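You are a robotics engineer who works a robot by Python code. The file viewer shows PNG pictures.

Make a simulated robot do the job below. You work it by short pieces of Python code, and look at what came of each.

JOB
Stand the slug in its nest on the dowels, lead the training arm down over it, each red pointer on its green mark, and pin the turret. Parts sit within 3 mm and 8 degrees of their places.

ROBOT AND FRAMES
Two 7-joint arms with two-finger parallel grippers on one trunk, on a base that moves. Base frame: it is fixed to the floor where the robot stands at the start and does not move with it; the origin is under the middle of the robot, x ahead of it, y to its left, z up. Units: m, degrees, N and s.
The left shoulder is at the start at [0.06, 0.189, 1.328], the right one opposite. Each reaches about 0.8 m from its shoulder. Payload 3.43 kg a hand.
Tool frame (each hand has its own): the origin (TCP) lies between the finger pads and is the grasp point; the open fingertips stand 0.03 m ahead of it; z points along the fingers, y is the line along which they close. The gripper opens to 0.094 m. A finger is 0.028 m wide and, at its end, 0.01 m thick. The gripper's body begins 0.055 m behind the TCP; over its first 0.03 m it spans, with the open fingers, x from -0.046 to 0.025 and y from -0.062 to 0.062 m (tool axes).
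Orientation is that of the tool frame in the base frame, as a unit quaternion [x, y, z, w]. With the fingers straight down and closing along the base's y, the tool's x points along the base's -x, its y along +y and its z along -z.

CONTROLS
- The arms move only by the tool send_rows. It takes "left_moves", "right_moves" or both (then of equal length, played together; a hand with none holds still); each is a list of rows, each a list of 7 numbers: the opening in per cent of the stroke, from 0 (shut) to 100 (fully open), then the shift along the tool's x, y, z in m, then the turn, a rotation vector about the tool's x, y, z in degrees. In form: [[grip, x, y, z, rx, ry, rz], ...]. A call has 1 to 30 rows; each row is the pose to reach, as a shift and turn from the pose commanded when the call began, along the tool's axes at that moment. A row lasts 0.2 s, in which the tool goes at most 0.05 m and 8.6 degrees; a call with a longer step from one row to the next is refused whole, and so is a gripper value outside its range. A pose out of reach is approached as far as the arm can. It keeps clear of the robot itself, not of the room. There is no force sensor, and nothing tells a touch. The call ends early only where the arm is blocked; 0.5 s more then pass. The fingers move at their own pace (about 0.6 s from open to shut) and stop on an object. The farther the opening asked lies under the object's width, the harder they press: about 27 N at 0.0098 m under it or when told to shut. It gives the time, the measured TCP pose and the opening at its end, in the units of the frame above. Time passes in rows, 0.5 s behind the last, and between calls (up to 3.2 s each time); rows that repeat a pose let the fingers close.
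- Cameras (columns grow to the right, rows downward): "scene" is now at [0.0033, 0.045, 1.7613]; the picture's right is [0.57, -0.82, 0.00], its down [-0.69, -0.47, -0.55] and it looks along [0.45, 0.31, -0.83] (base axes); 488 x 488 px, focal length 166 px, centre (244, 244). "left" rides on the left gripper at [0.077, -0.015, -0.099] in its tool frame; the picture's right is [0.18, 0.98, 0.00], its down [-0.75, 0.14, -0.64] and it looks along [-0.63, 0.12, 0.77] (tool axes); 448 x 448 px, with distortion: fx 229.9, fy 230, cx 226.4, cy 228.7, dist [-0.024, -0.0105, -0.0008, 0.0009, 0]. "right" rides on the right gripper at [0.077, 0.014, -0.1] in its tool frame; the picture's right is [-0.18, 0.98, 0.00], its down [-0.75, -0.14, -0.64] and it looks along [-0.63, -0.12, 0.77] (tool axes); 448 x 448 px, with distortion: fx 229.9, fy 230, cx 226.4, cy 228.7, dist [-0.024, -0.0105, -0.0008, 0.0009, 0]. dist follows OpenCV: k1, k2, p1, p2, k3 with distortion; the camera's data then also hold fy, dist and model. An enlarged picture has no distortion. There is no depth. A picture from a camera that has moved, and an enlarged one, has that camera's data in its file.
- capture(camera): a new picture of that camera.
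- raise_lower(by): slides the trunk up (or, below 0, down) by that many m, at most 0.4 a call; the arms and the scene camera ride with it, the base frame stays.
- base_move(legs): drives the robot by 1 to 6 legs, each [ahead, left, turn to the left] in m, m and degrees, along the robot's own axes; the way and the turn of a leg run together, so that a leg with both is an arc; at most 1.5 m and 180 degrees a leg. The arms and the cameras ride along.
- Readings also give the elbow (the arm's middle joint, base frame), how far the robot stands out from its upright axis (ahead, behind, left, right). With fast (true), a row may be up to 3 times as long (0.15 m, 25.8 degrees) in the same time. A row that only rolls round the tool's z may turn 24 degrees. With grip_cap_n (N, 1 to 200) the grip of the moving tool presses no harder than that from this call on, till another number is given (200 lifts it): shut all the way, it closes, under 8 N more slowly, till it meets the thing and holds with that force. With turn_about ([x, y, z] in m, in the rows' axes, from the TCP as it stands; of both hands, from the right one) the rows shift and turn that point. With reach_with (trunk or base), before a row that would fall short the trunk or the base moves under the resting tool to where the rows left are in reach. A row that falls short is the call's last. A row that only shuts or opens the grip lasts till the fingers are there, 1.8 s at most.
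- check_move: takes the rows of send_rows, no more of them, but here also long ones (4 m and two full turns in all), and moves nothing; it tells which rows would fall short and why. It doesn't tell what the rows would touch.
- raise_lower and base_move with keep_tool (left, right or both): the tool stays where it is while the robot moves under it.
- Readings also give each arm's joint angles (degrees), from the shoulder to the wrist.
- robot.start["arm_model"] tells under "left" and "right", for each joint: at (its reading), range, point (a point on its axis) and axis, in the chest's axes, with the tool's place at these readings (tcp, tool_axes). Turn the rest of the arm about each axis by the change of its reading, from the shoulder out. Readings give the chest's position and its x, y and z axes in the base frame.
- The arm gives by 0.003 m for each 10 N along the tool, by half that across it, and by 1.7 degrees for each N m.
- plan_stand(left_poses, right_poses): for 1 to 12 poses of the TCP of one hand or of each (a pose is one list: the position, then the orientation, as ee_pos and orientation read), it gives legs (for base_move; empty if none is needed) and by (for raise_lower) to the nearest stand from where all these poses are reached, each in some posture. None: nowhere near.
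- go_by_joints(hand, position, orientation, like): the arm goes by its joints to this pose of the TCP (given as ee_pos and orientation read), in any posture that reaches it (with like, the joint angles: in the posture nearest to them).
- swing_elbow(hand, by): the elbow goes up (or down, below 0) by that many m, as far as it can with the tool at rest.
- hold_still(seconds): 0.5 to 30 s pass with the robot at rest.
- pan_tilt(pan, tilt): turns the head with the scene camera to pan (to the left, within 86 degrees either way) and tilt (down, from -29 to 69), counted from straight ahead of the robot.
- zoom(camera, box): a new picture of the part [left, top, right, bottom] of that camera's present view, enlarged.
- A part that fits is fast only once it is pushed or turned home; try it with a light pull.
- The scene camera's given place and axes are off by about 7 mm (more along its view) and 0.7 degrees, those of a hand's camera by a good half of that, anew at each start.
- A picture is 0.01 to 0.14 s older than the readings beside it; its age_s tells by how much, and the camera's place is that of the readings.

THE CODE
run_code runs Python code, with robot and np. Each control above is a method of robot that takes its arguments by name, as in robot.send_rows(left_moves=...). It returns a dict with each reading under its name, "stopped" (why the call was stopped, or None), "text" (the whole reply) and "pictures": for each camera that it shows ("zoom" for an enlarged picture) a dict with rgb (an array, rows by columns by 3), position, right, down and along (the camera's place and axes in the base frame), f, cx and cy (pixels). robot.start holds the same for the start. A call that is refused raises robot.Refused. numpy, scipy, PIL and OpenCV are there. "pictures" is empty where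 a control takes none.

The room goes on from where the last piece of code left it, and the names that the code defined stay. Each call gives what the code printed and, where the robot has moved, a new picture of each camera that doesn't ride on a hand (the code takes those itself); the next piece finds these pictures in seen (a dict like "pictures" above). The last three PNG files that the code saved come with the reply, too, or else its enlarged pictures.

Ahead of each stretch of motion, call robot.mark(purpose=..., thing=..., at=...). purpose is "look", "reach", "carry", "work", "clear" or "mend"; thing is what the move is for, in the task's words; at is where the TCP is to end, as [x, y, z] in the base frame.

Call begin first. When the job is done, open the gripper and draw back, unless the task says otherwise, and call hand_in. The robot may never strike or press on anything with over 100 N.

Request:
begin()

```text
The code runs in /workdir/runs/start0.
time_s: 0.0
left_ee_pos: [0.2991, 0.4519, 1.2115]
left_orientation: [0.0, 1.0, -0.001, -0.001]
left_gripper_width: 0.094
left_joint angles: [47.8, 16.7, 12.6, 110.5, 0.0, 40.1, -47.8]
left_elbow: [0.1645, 0.3035, 1.6013]
right_ee_pos: [0.283, 0.0404, 1.1425]
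right_orientation: [0.0, 1.0, -0.001, 0.001]
right_gripper_width: 0.0939
right_joint angles: [-45.5, 16.9, 22.8, 115.8, 0.0, 24.4, 45.5]
right_elbow: [0.1824, -0.0646, 1.5809]
trunk travel left (down, up): [-0.9, 0.09]
robot x, y, heading: [-0.0012, -0.0022, -0.1]
stands out: [0.354, 0.23, 0.515, 0.28]
chest position: [0.0006, 0.0013, 1.3284]
chest axes: [[1.0, 0.0, -0.0008], [0.0, 1.0, -0.0014], [0.0008, 0.0014, 1.0]]
head pan, tilt: [34.6, 56.5]
at 0 s; pictures: scene
```

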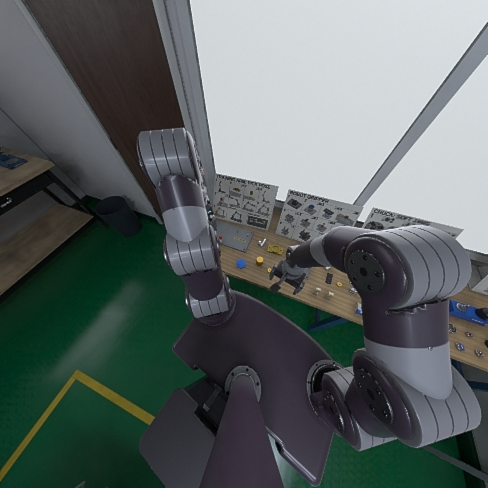

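```python
from PIL import Image
import cv2, json
print(robot.start.keys())
print({k:v for k,v in robot.start['pictures']['scene'].items() if k!='rgb'})
print(robot.start['arm_model'])
def save(p,name,scale=1):
    im=Image.fromarray(np.asarray(p['rgb']).astype(np.uint8))
    if scale!=1: im=im.resize((int(im.width*scale),int(im.height*scale)),Image.LANCZOS)
    im.save(name)
z=robot.zoom(camera='scene',box=[200,165,340,305]); print(z.keys(), z['pictures'].keys())
save(z['pictures']['zoom'],'z0.png',2)
l=robot.capture(camera='left'); save(l['pictures']['left'],'l.png',2)
r=robot.capture(camera='right'); save(r['pictures']['right'],'r.png',2)
print({k:v for k,v in l['pictures']['left'].items() if k!='rgb'})
```

```text
dict_keys(['stopped', 'text', 'time_s', 'left_ee_pos', 'left_orientation', 'left_gripper_width', 'left_joint angles', 'left_elbow', 'right_ee_pos', 'right_orientation', 'right_gripper_width', 'right_joint angles', 'right_elbow', 'trunk travel left (down, up)', 'robot x, y, heading', 'stands out', 'chest position', 'chest axes', 'head pan, tilt', 'pictures', 'arm_model'])
{'position': array([0.0033, 0.045 , 1.7613]), 'right': array([ 5.672e-01, -8.236e-01,  7.000e-04]), 'down': array([-0.6874, -0.4739, -0.5504]), 'along': array([ 0.4536,  0.3117, -0.8349]), 'f': 165.7, 'cx': 244.0, 'cy': 244.0, 'age_s': 0.086}
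{'left': {'at': [47.78, 16.71, 12.6, 110.54, -0.03, 40.14, -47.76], 'range': [[-129.0, 129.0], [-18.0, 155.0], [-26.0, 95.0], [2.0, 147.0], [-164.0, 164.0], [-115.0, 55.0], [-172.0, 172.0]], 'point': [[0.059, 0.1871, -0.0993], [0.0589, 0.187, 0.0007], [0.0894, 0.2206, 0.1528], [0.1619, 0.3003, 0.2745], [0.2172, 0.3613, 0.2308], [0.297, 0.4494, 0.0904], [0.2971, 0.4495, 0.0204]], 'axis': [[-0.0008, -0.0014, 1.0], [-0.7406, 0.672, 0.0003], [-0.7406, 0.672, 0.0003], [-0.7406, 0.672, 0.0003], [-0.4339, -0.4786, 0.7633], [-0.7403, 0.6722, 0.0006], [-0.0008, -0.0018, 1.0]], 'slides': [False, False, False, False, False, False, False], 'tcp': [0.2972, 0.4497, -0.1146], 'tool_axes': [[-1.0, 0.0, -0.0008], [0.0, 1.0, 0.0018], [0.0008, 0.0018, -1.0]]}, 'right': {'at': [-45.47, 16.94, 22.84, 115.77, 0.01, 24.43, 45.46], 'range': [[-129.0, 129.0], [-18.0, 155.0], [-26.0, 95.0], [2.0, 147.0], [-164.0, 164.0], [-115.0, 55.0], [-172.0, 172.0]], 'point': [[0.059, -0.1906, -0.0998], [0.0589, -0.1907, 0.0002], [0.0912, -0.1579, 0.1521], [0.181, -0.0667, 0.2522], [0.2284, -0.0185, 0.1878], [0.2819, 0.0359, 0.0205], [0.282, 0.0361, -0.0495]], 'axis': [[0.0008, 0.0014, -1.0], [-0.7128, 0.7013, 0.0004], [-0.7128, 0.7013, 0.0004], [-0.7128, 0.7013, 0.0004], [0.291, 0.2963, -0.9097], [-0.7127, 0.7015, 0.0005], [0.001, 0.0017, -1.0]], 'slides': [False, False, False, False, False, False, False], 'tcp': [0.2821, 0.0363, -0.1845], 'tool_axes': [[-1.0, 0.0, -0.001], [0.0, 1.0, 0.0017], [0.001, 0.0017, -1.0]]}}
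dict_keys(['stopped', 'text', '3.49 times; it has an f, cx and cy of its own', 'pictures']) dict_keys(['zoom'])
{'position': array([0.2223, 0.4381, 1.3101]), 'right': array([-1.844e-01,  9.828e-01, -4.000e-04]), 'down': array([0.7545, 0.1418, 0.6408]), 'along': array([ 0.6299,  0.1179, -0.7677]), 'f': 229.9, 'cx': 226.4, 'cy': 228.7, 'fy': 230.0, 'dist': array([-0.024 , -0.0105, -0.0008,  0.0009,  0.    ]), 'model': 'radial', 'age_s': 0.072}
at 0 s; pictures: z0.png, l.png, r.png
```

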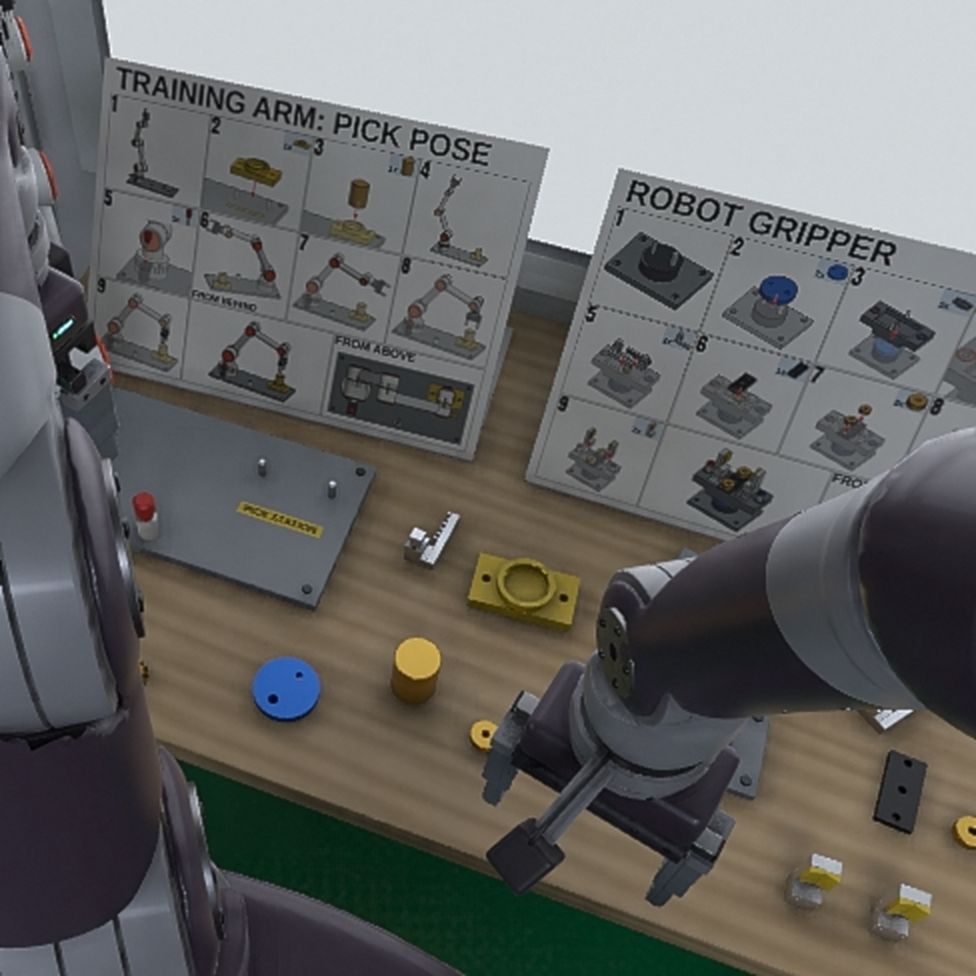

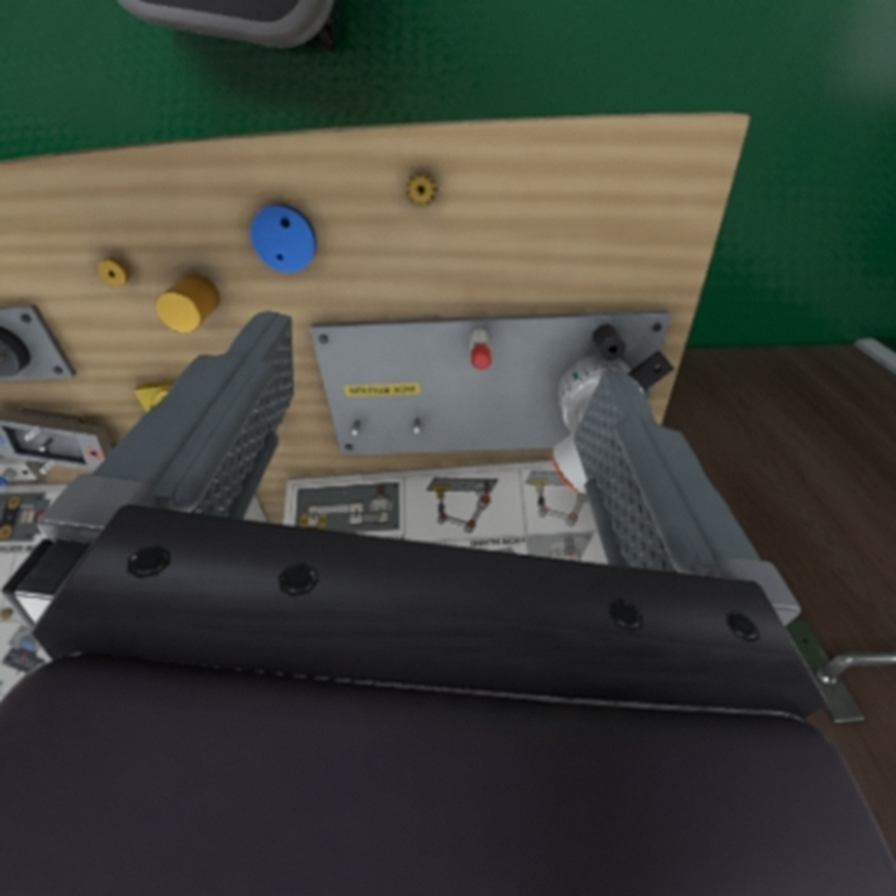

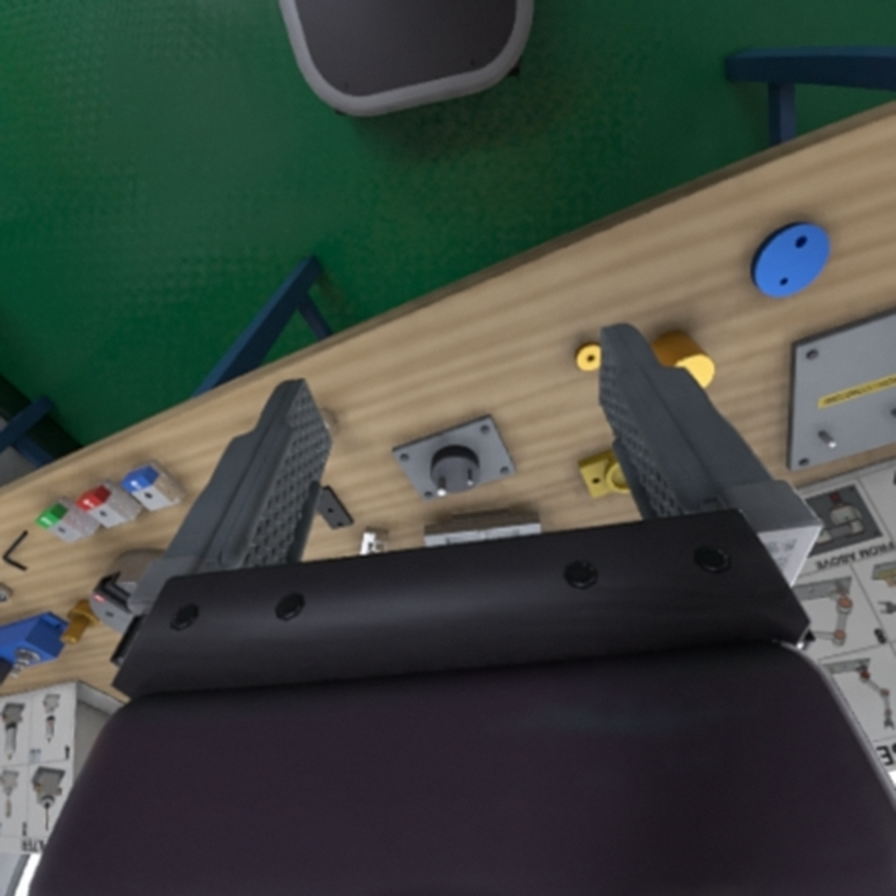

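```python
def zoom(cam,box,name=None,scale=2):
    z=robot.zoom(camera=cam,box=[int(b) for b in box])['pictures']['zoom']
    if name: save(z,name,scale)
    return z
zoom('scene',[210,170,282,242],'z0.png',2.5)
zoom('scene',[212,174,250,212],'z1.png',2.5)
zoom('scene',[242,180,280,218],'z2.png',2.5)
```

```text
at 0 s; pictures: z0.png, z1.png, z2.png
```

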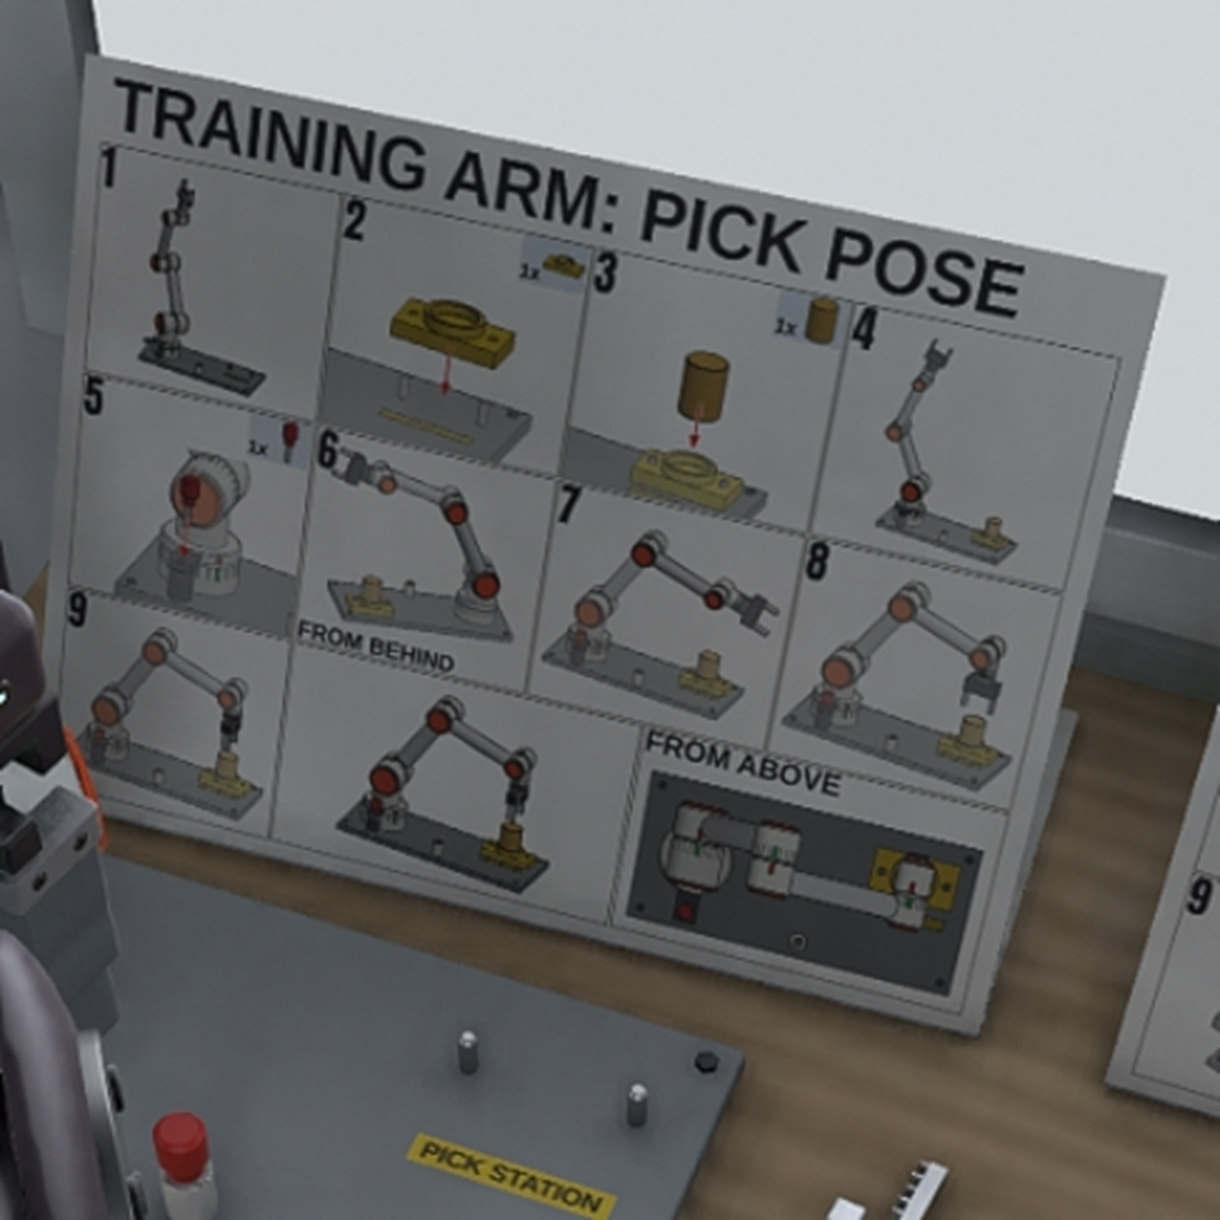

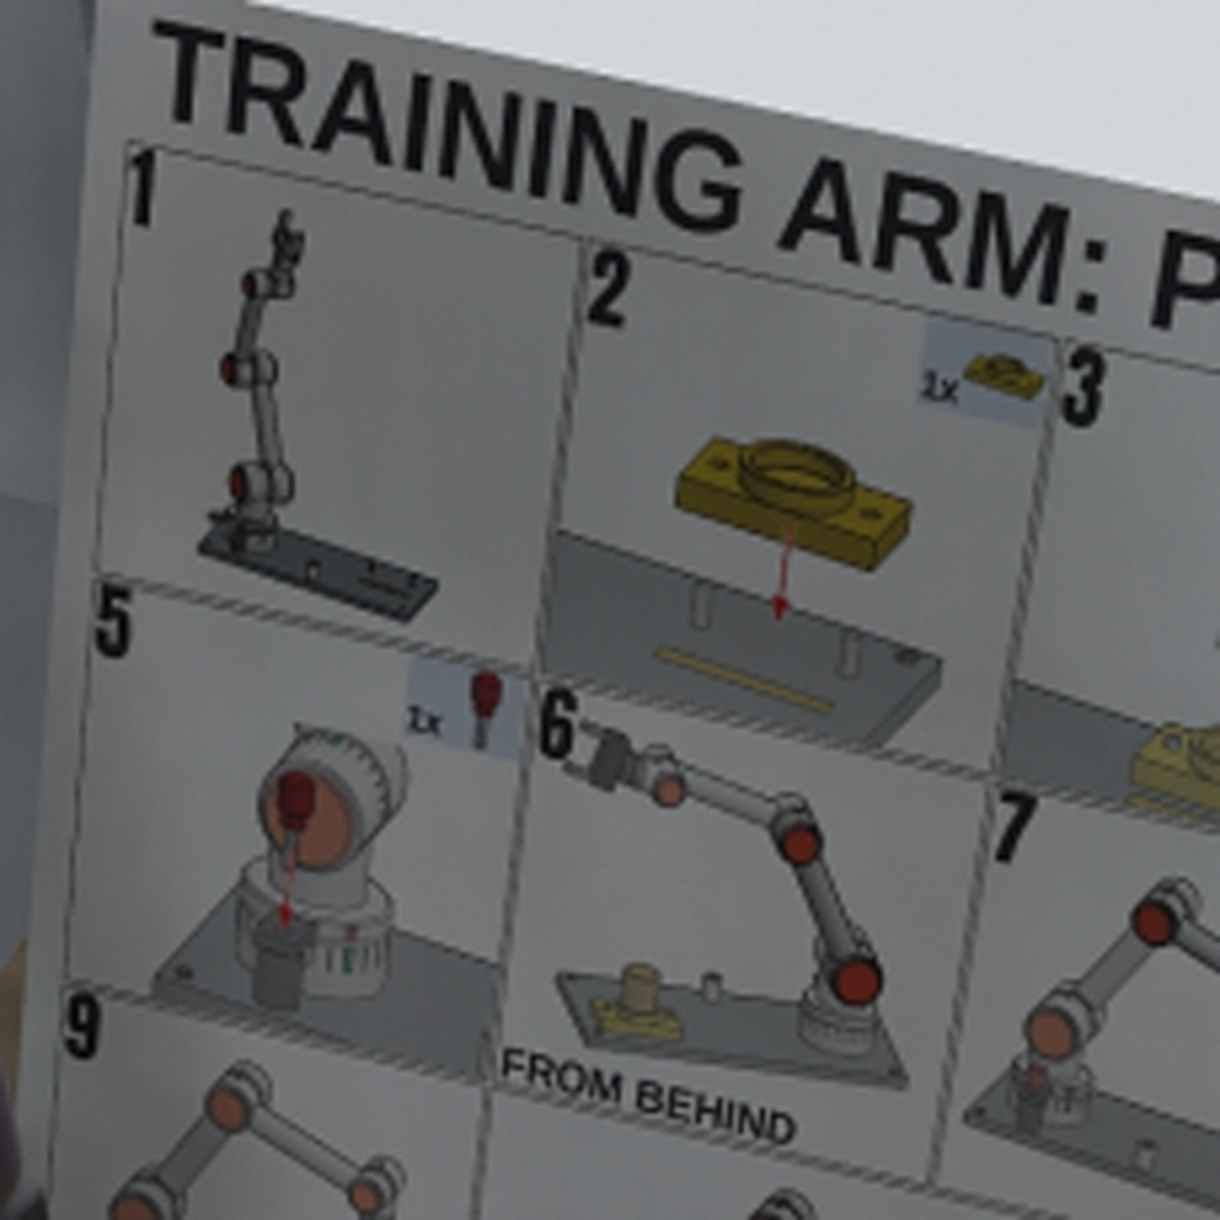

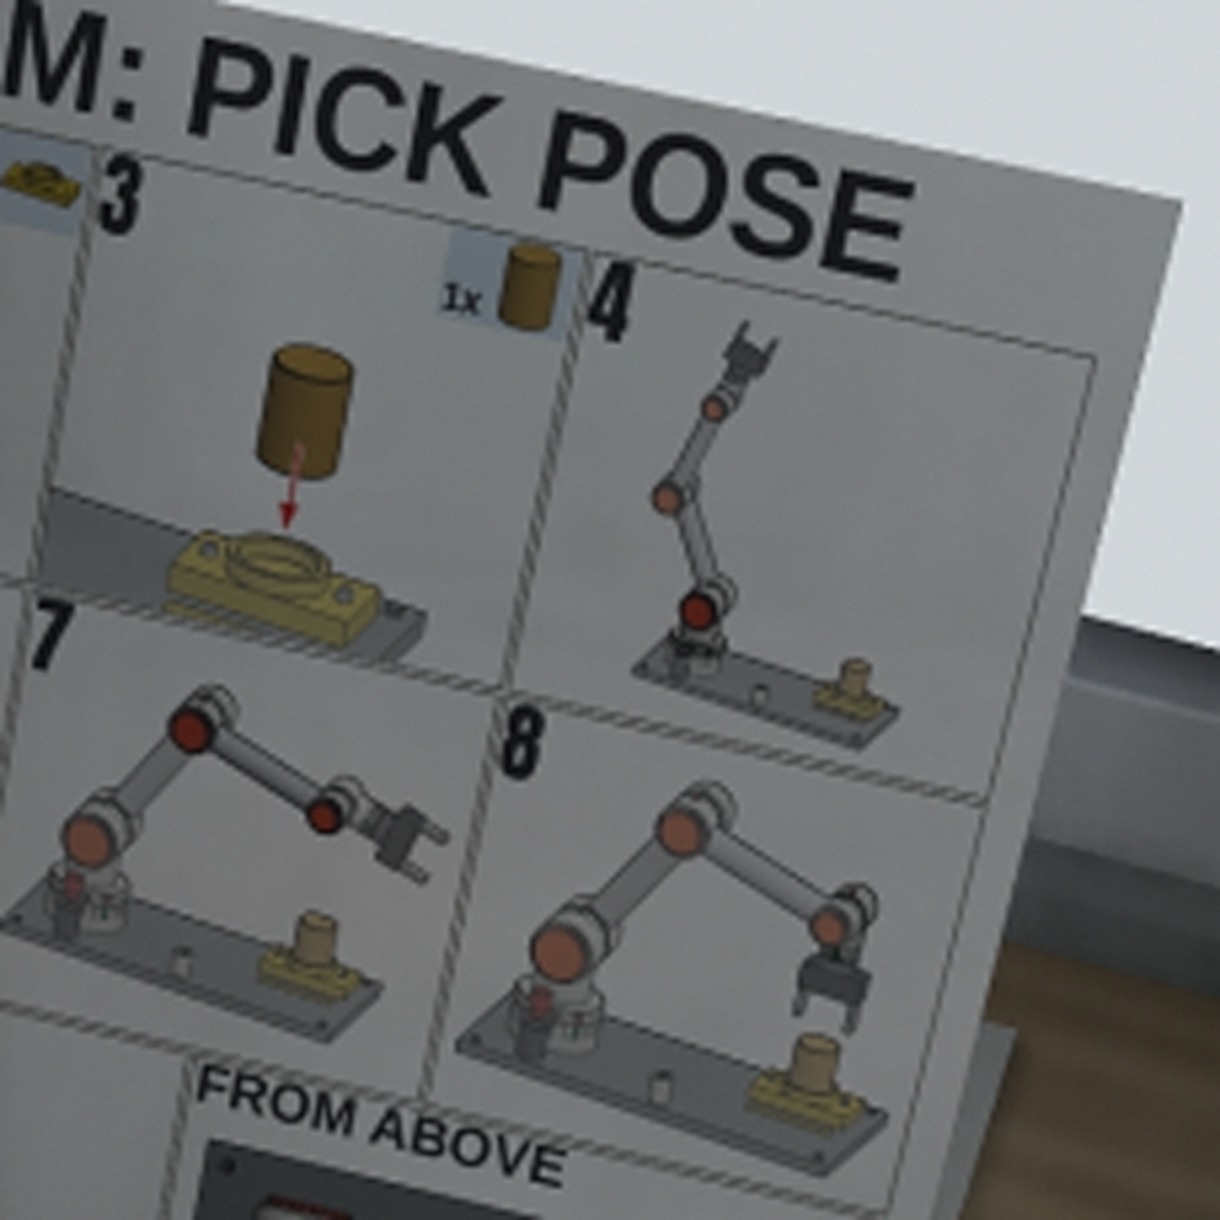

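```python
def enh(p,name,scale=2,gain=1.8):
    a=np.clip(np.asarray(p['rgb']).astype(float)*gain,0,255).astype(np.uint8)
    Image.fromarray(a).resize((int(a.shape[1]*scale),int(a.shape[0]*scale)),Image.LANCZOS).save(name)
enh(zoom('scene',[210,200,248,238]),'z0.png',2.5)
enh(zoom('scene',[244,206,272,234]),'z1.png',2.5)
enh(zoom('scene',[170,150,280,260]),'z2.png',2.5,1.3)
```

```text
at 0 s; pictures: z0.png, z1.png, z2.png
```

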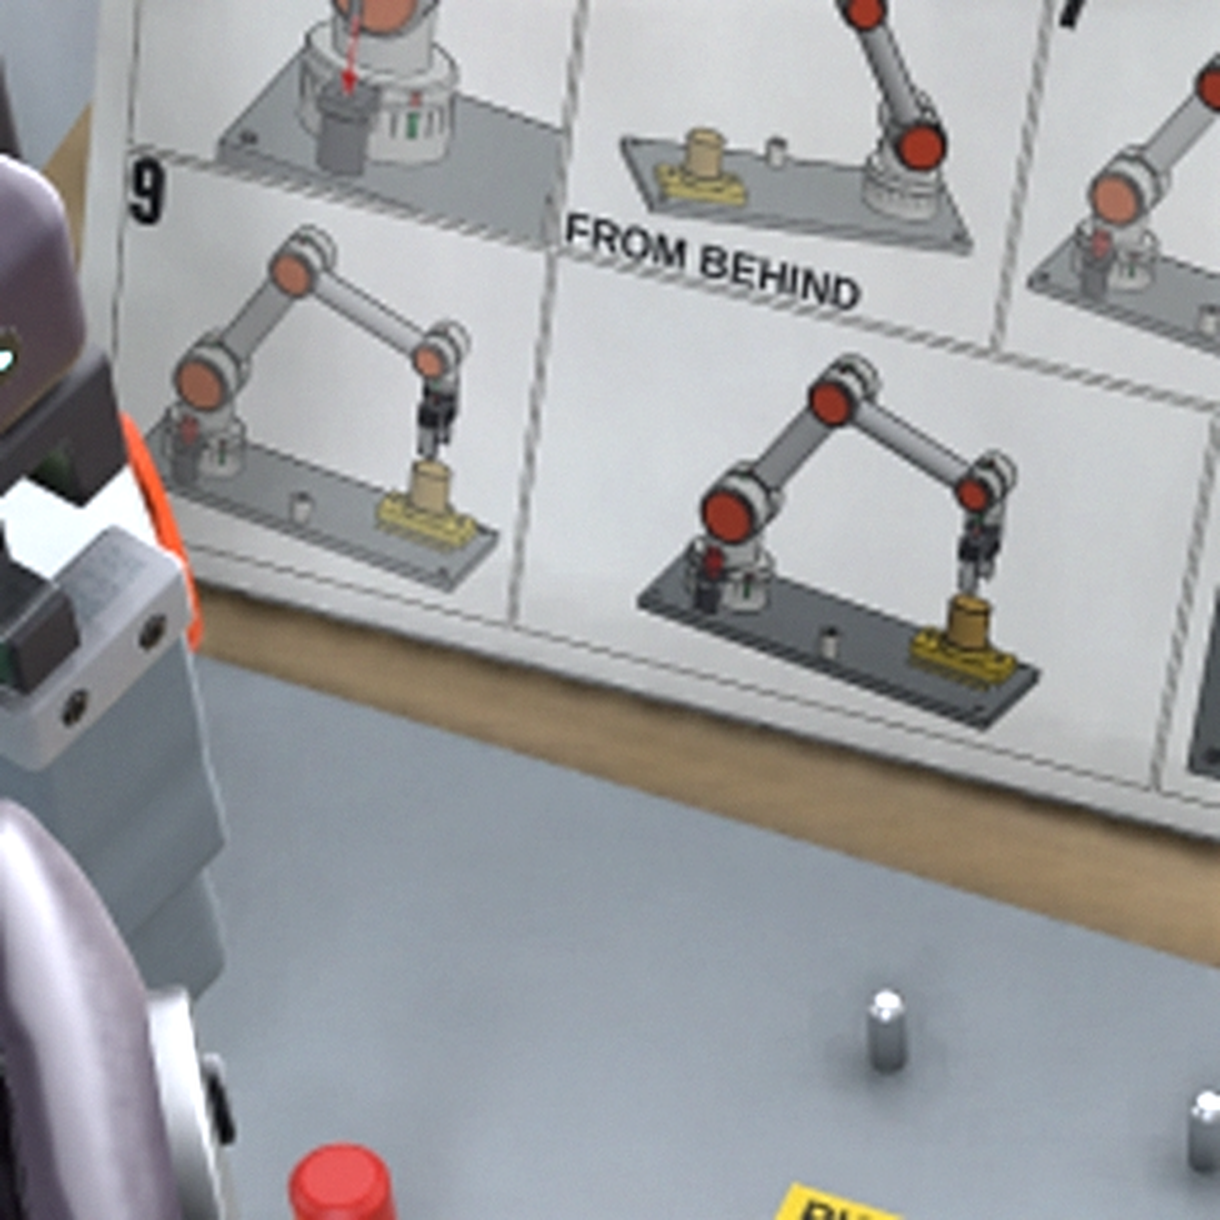

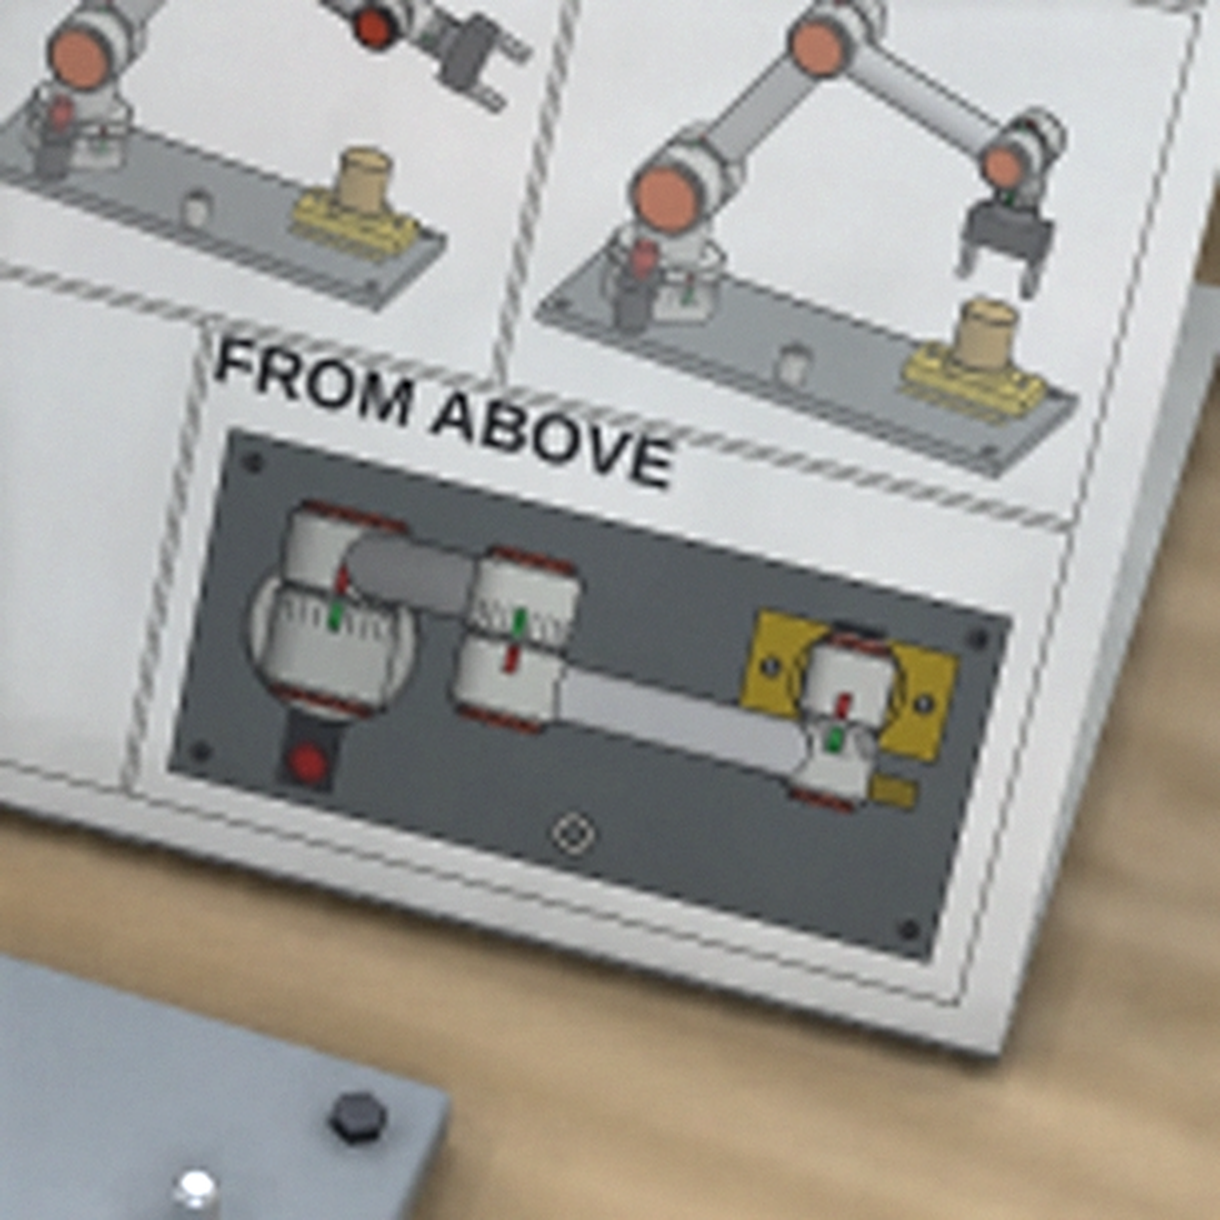

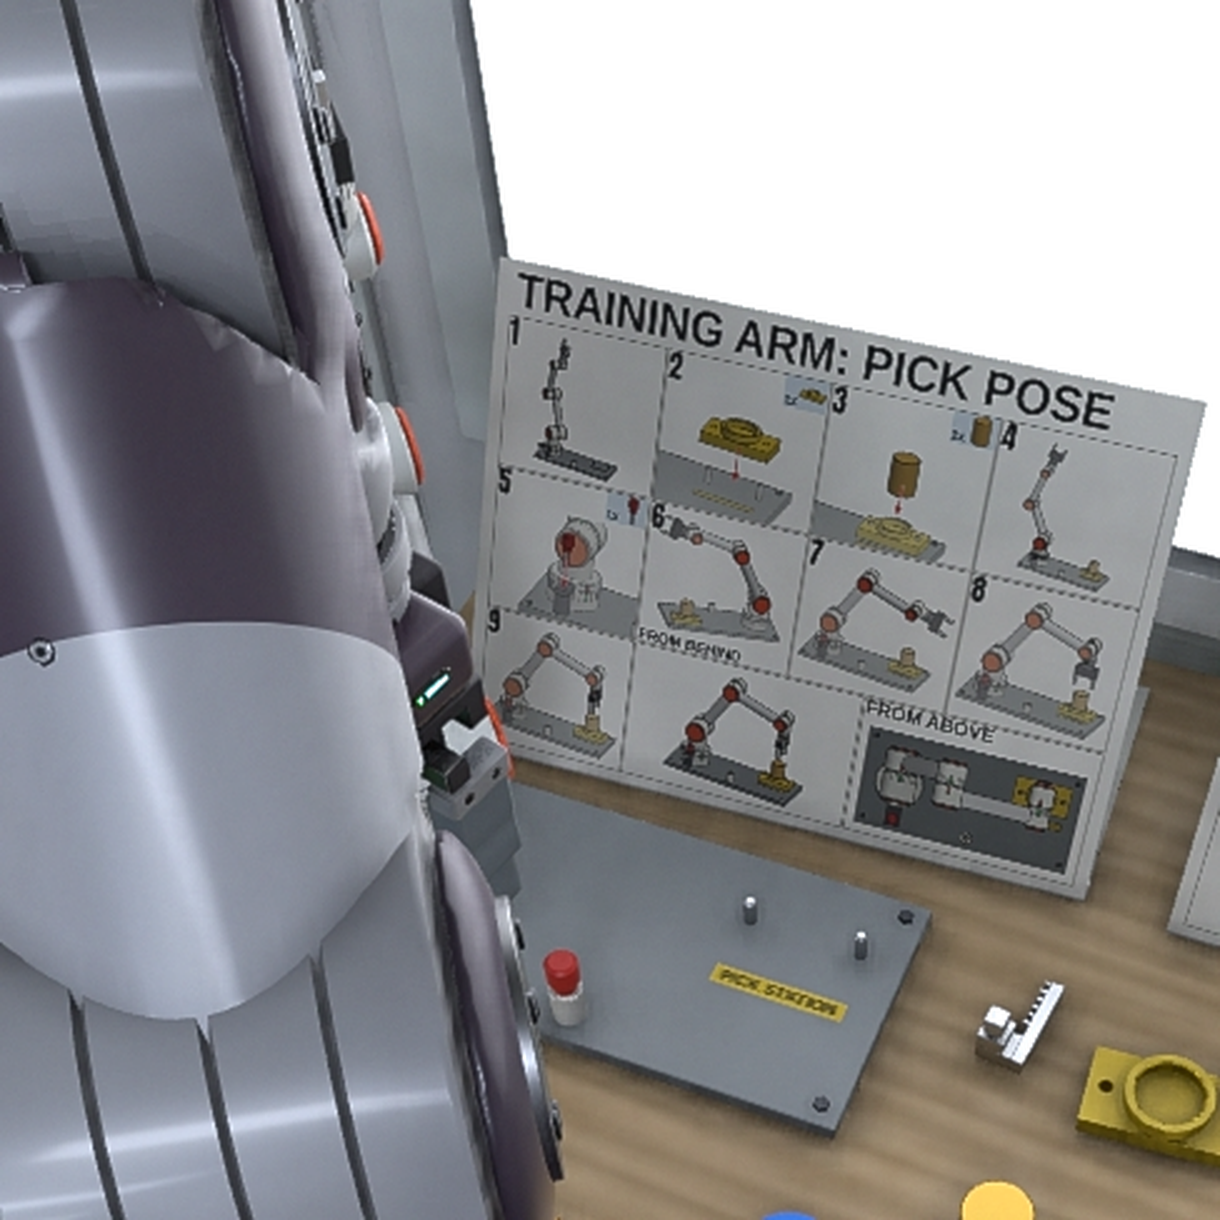

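```python
ZL0=zoom('left',[220,130,360,270],'z0.png',2.5)
ZL1=zoom('left',[50,90,250,290],'z1.png',2.5)
ZR0=zoom('right',[270,90,448,268],'z2.png',2.5)
for z in (ZL0,ZL1,ZR0): print({k:v for k,v in z.items() if k!='rgb'}, z['rgb'].shape)
```

```text
{'position': array([0.2223, 0.4381, 1.3101]), 'right': array([-1.844e-01,  9.828e-01, -4.000e-04]), 'down': array([0.7545, 0.1418, 0.6408]), 'along': array([ 0.6299,  0.1179, -0.7677]), 'f': 725.9, 'cx': 20.3, 'cy': 315.9, 'age_s': 0.072} (448, 448, 3)
{'position': array([0.2223, 0.4381, 1.3101]), 'right': array([-1.844e-01,  9.828e-01, -4.000e-04]), 'down': array([0.7545, 0.1418, 0.6408]), 'along': array([ 0.6299,  0.1179, -0.7677]), 'f': 497.6, 'cx': 396.5, 'cy': 311.3, 'age_s': 0.072} (448, 448, 3)
{'position': array([0.2066, 0.0533, 1.2426]), 'right': array([ 1.848e-01,  9.828e-01, -6.000e-04]), 'down': array([ 0.7534, -0.1413,  0.6421]), 'along': array([ 0.631 , -0.1192, -0.7666]), 'f': 541.6, 'cx': -102.9, 'cy': 348.0, 'age_s': 0.073} (448, 448, 3)
at 0 s; pictures: z0.png, z1.png, z2.png
```

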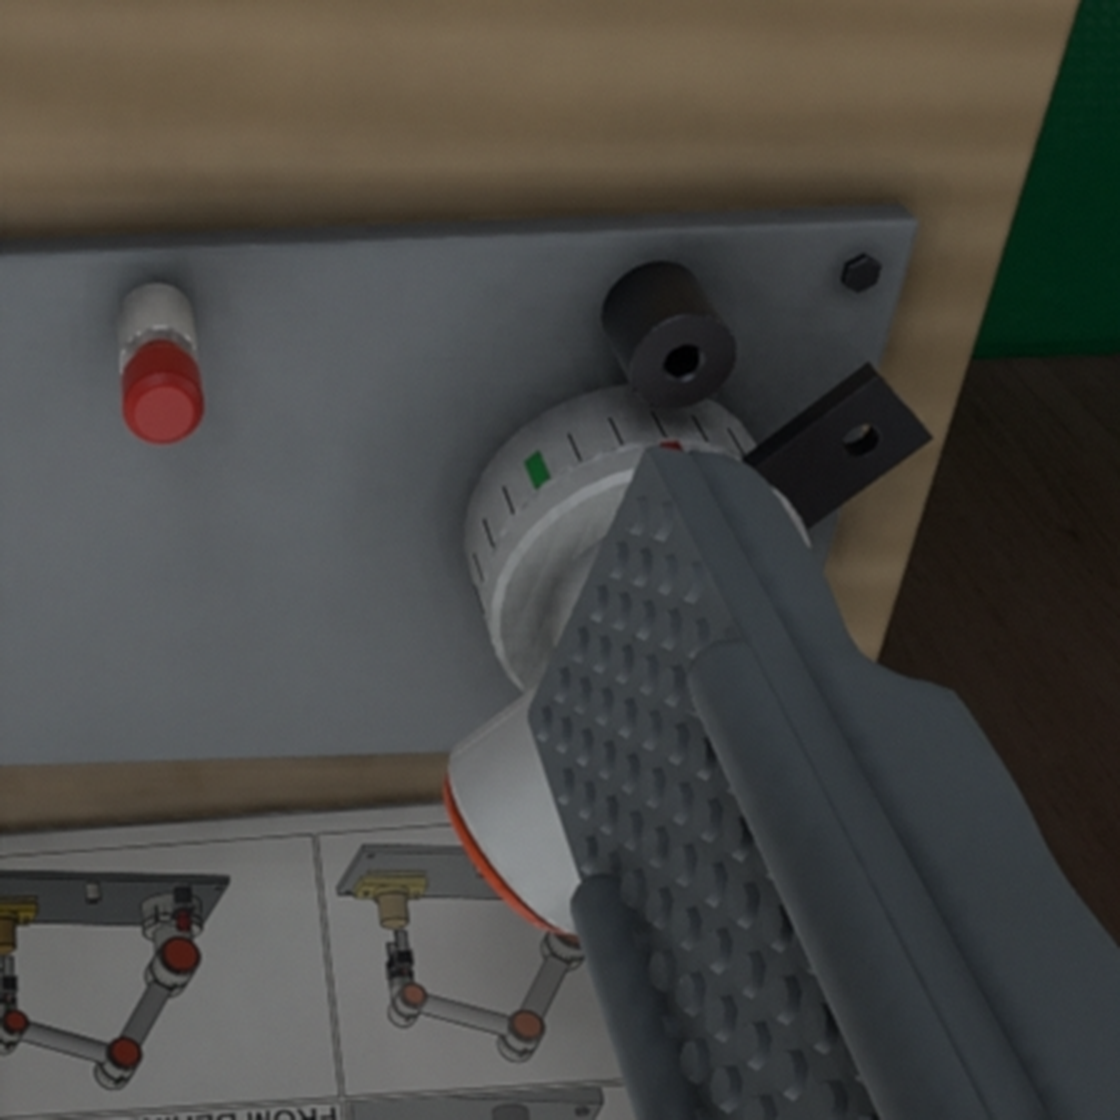

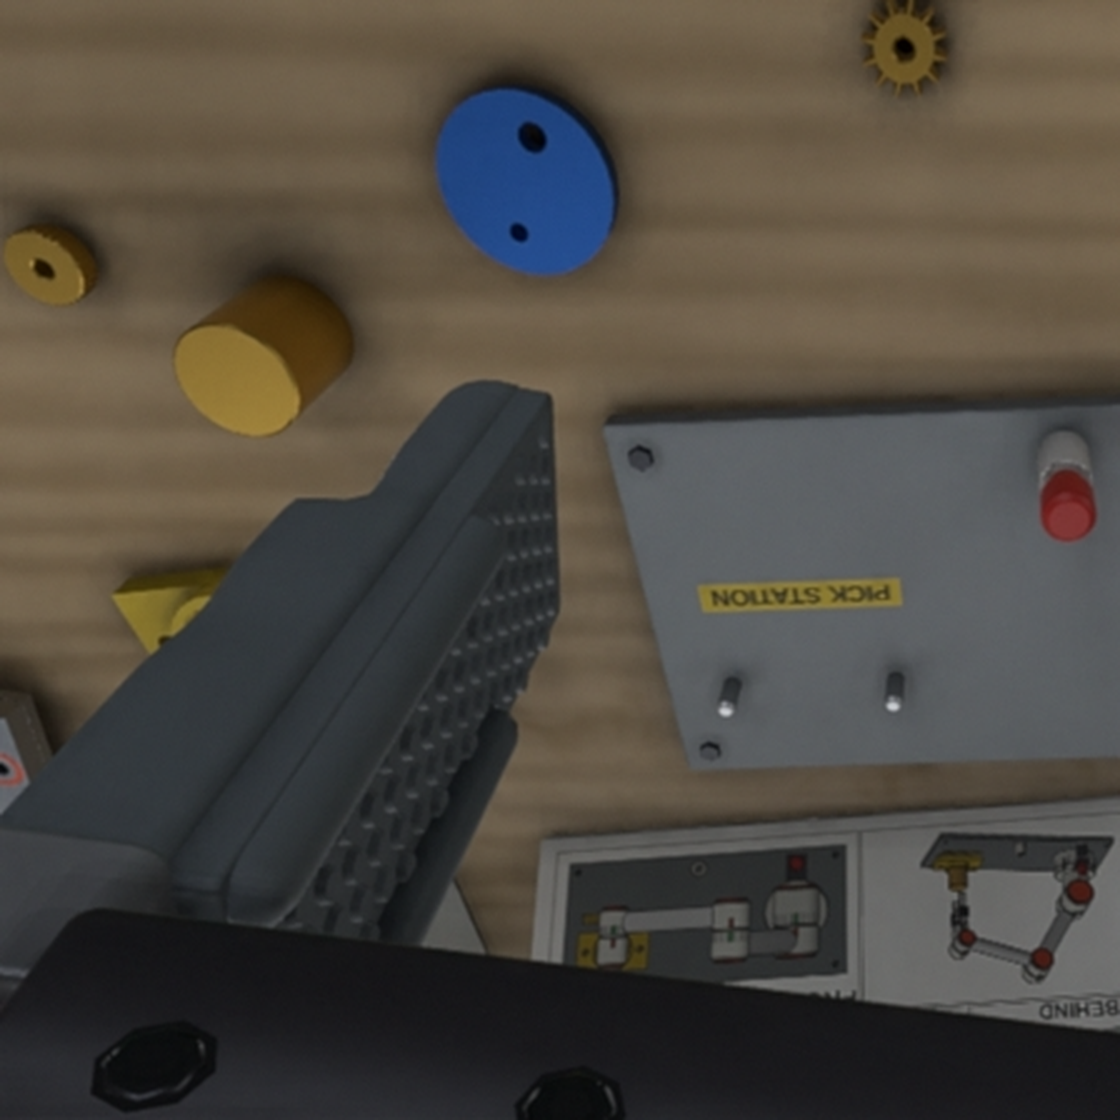

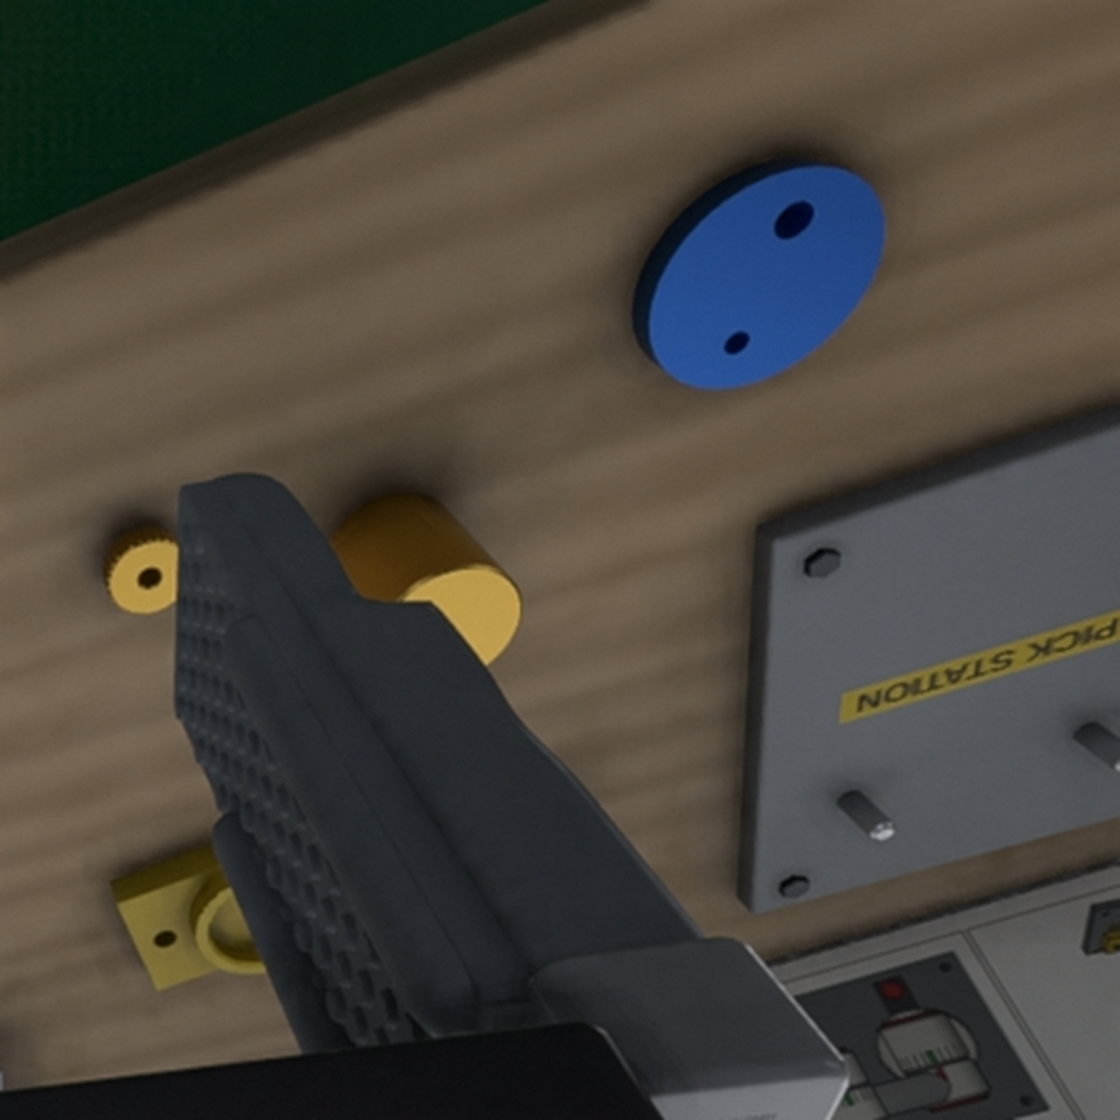

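```python
ZS0=zoom('scene',[212,214,292,294],'z0.png',2.5)
ZS1=zoom('scene',[254,232,294,272],'z1.png',2.5)
ZS2=zoom('scene',[216,218,256,258],'z2.png',2.5)
for z in (ZS0,ZS1,ZS2): print({k:v for k,v in z.items() if k!='rgb'}, z['rgb'].shape)
```

```text
{'position': array([0.0033, 0.045 , 1.7613]), 'right': array([ 5.672e-01, -8.236e-01,  7.000e-04]), 'down': array([-0.6874, -0.4739, -0.5504]), 'along': array([ 0.4536,  0.3117, -0.8349]), 'f': 1010.7, 'cx': 195.2, 'cy': 183.0, 'age_s': 0.086} (488, 488, 3)
{'position': array([0.0033, 0.045 , 1.7613]), 'right': array([ 5.672e-01, -8.236e-01,  7.000e-04]), 'down': array([-0.6874, -0.4739, -0.5504]), 'along': array([ 0.4536,  0.3117, -0.8349]), 'f': 2021.3, 'cx': -122.0, 'cy': 146.4, 'age_s': 0.086} (488, 488, 3)
{'position': array([0.0033, 0.045 , 1.7613]), 'right': array([ 5.672e-01, -8.236e-01,  7.000e-04]), 'down': array([-0.6874, -0.4739, -0.5504]), 'along': array([ 0.4536,  0.3117, -0.8349]), 'f': 2021.3, 'cx': 341.6, 'cy': 317.2, 'age_s': 0.086} (488, 488, 3)
at 0 s; pictures: z0.png, z1.png, z2.png
```

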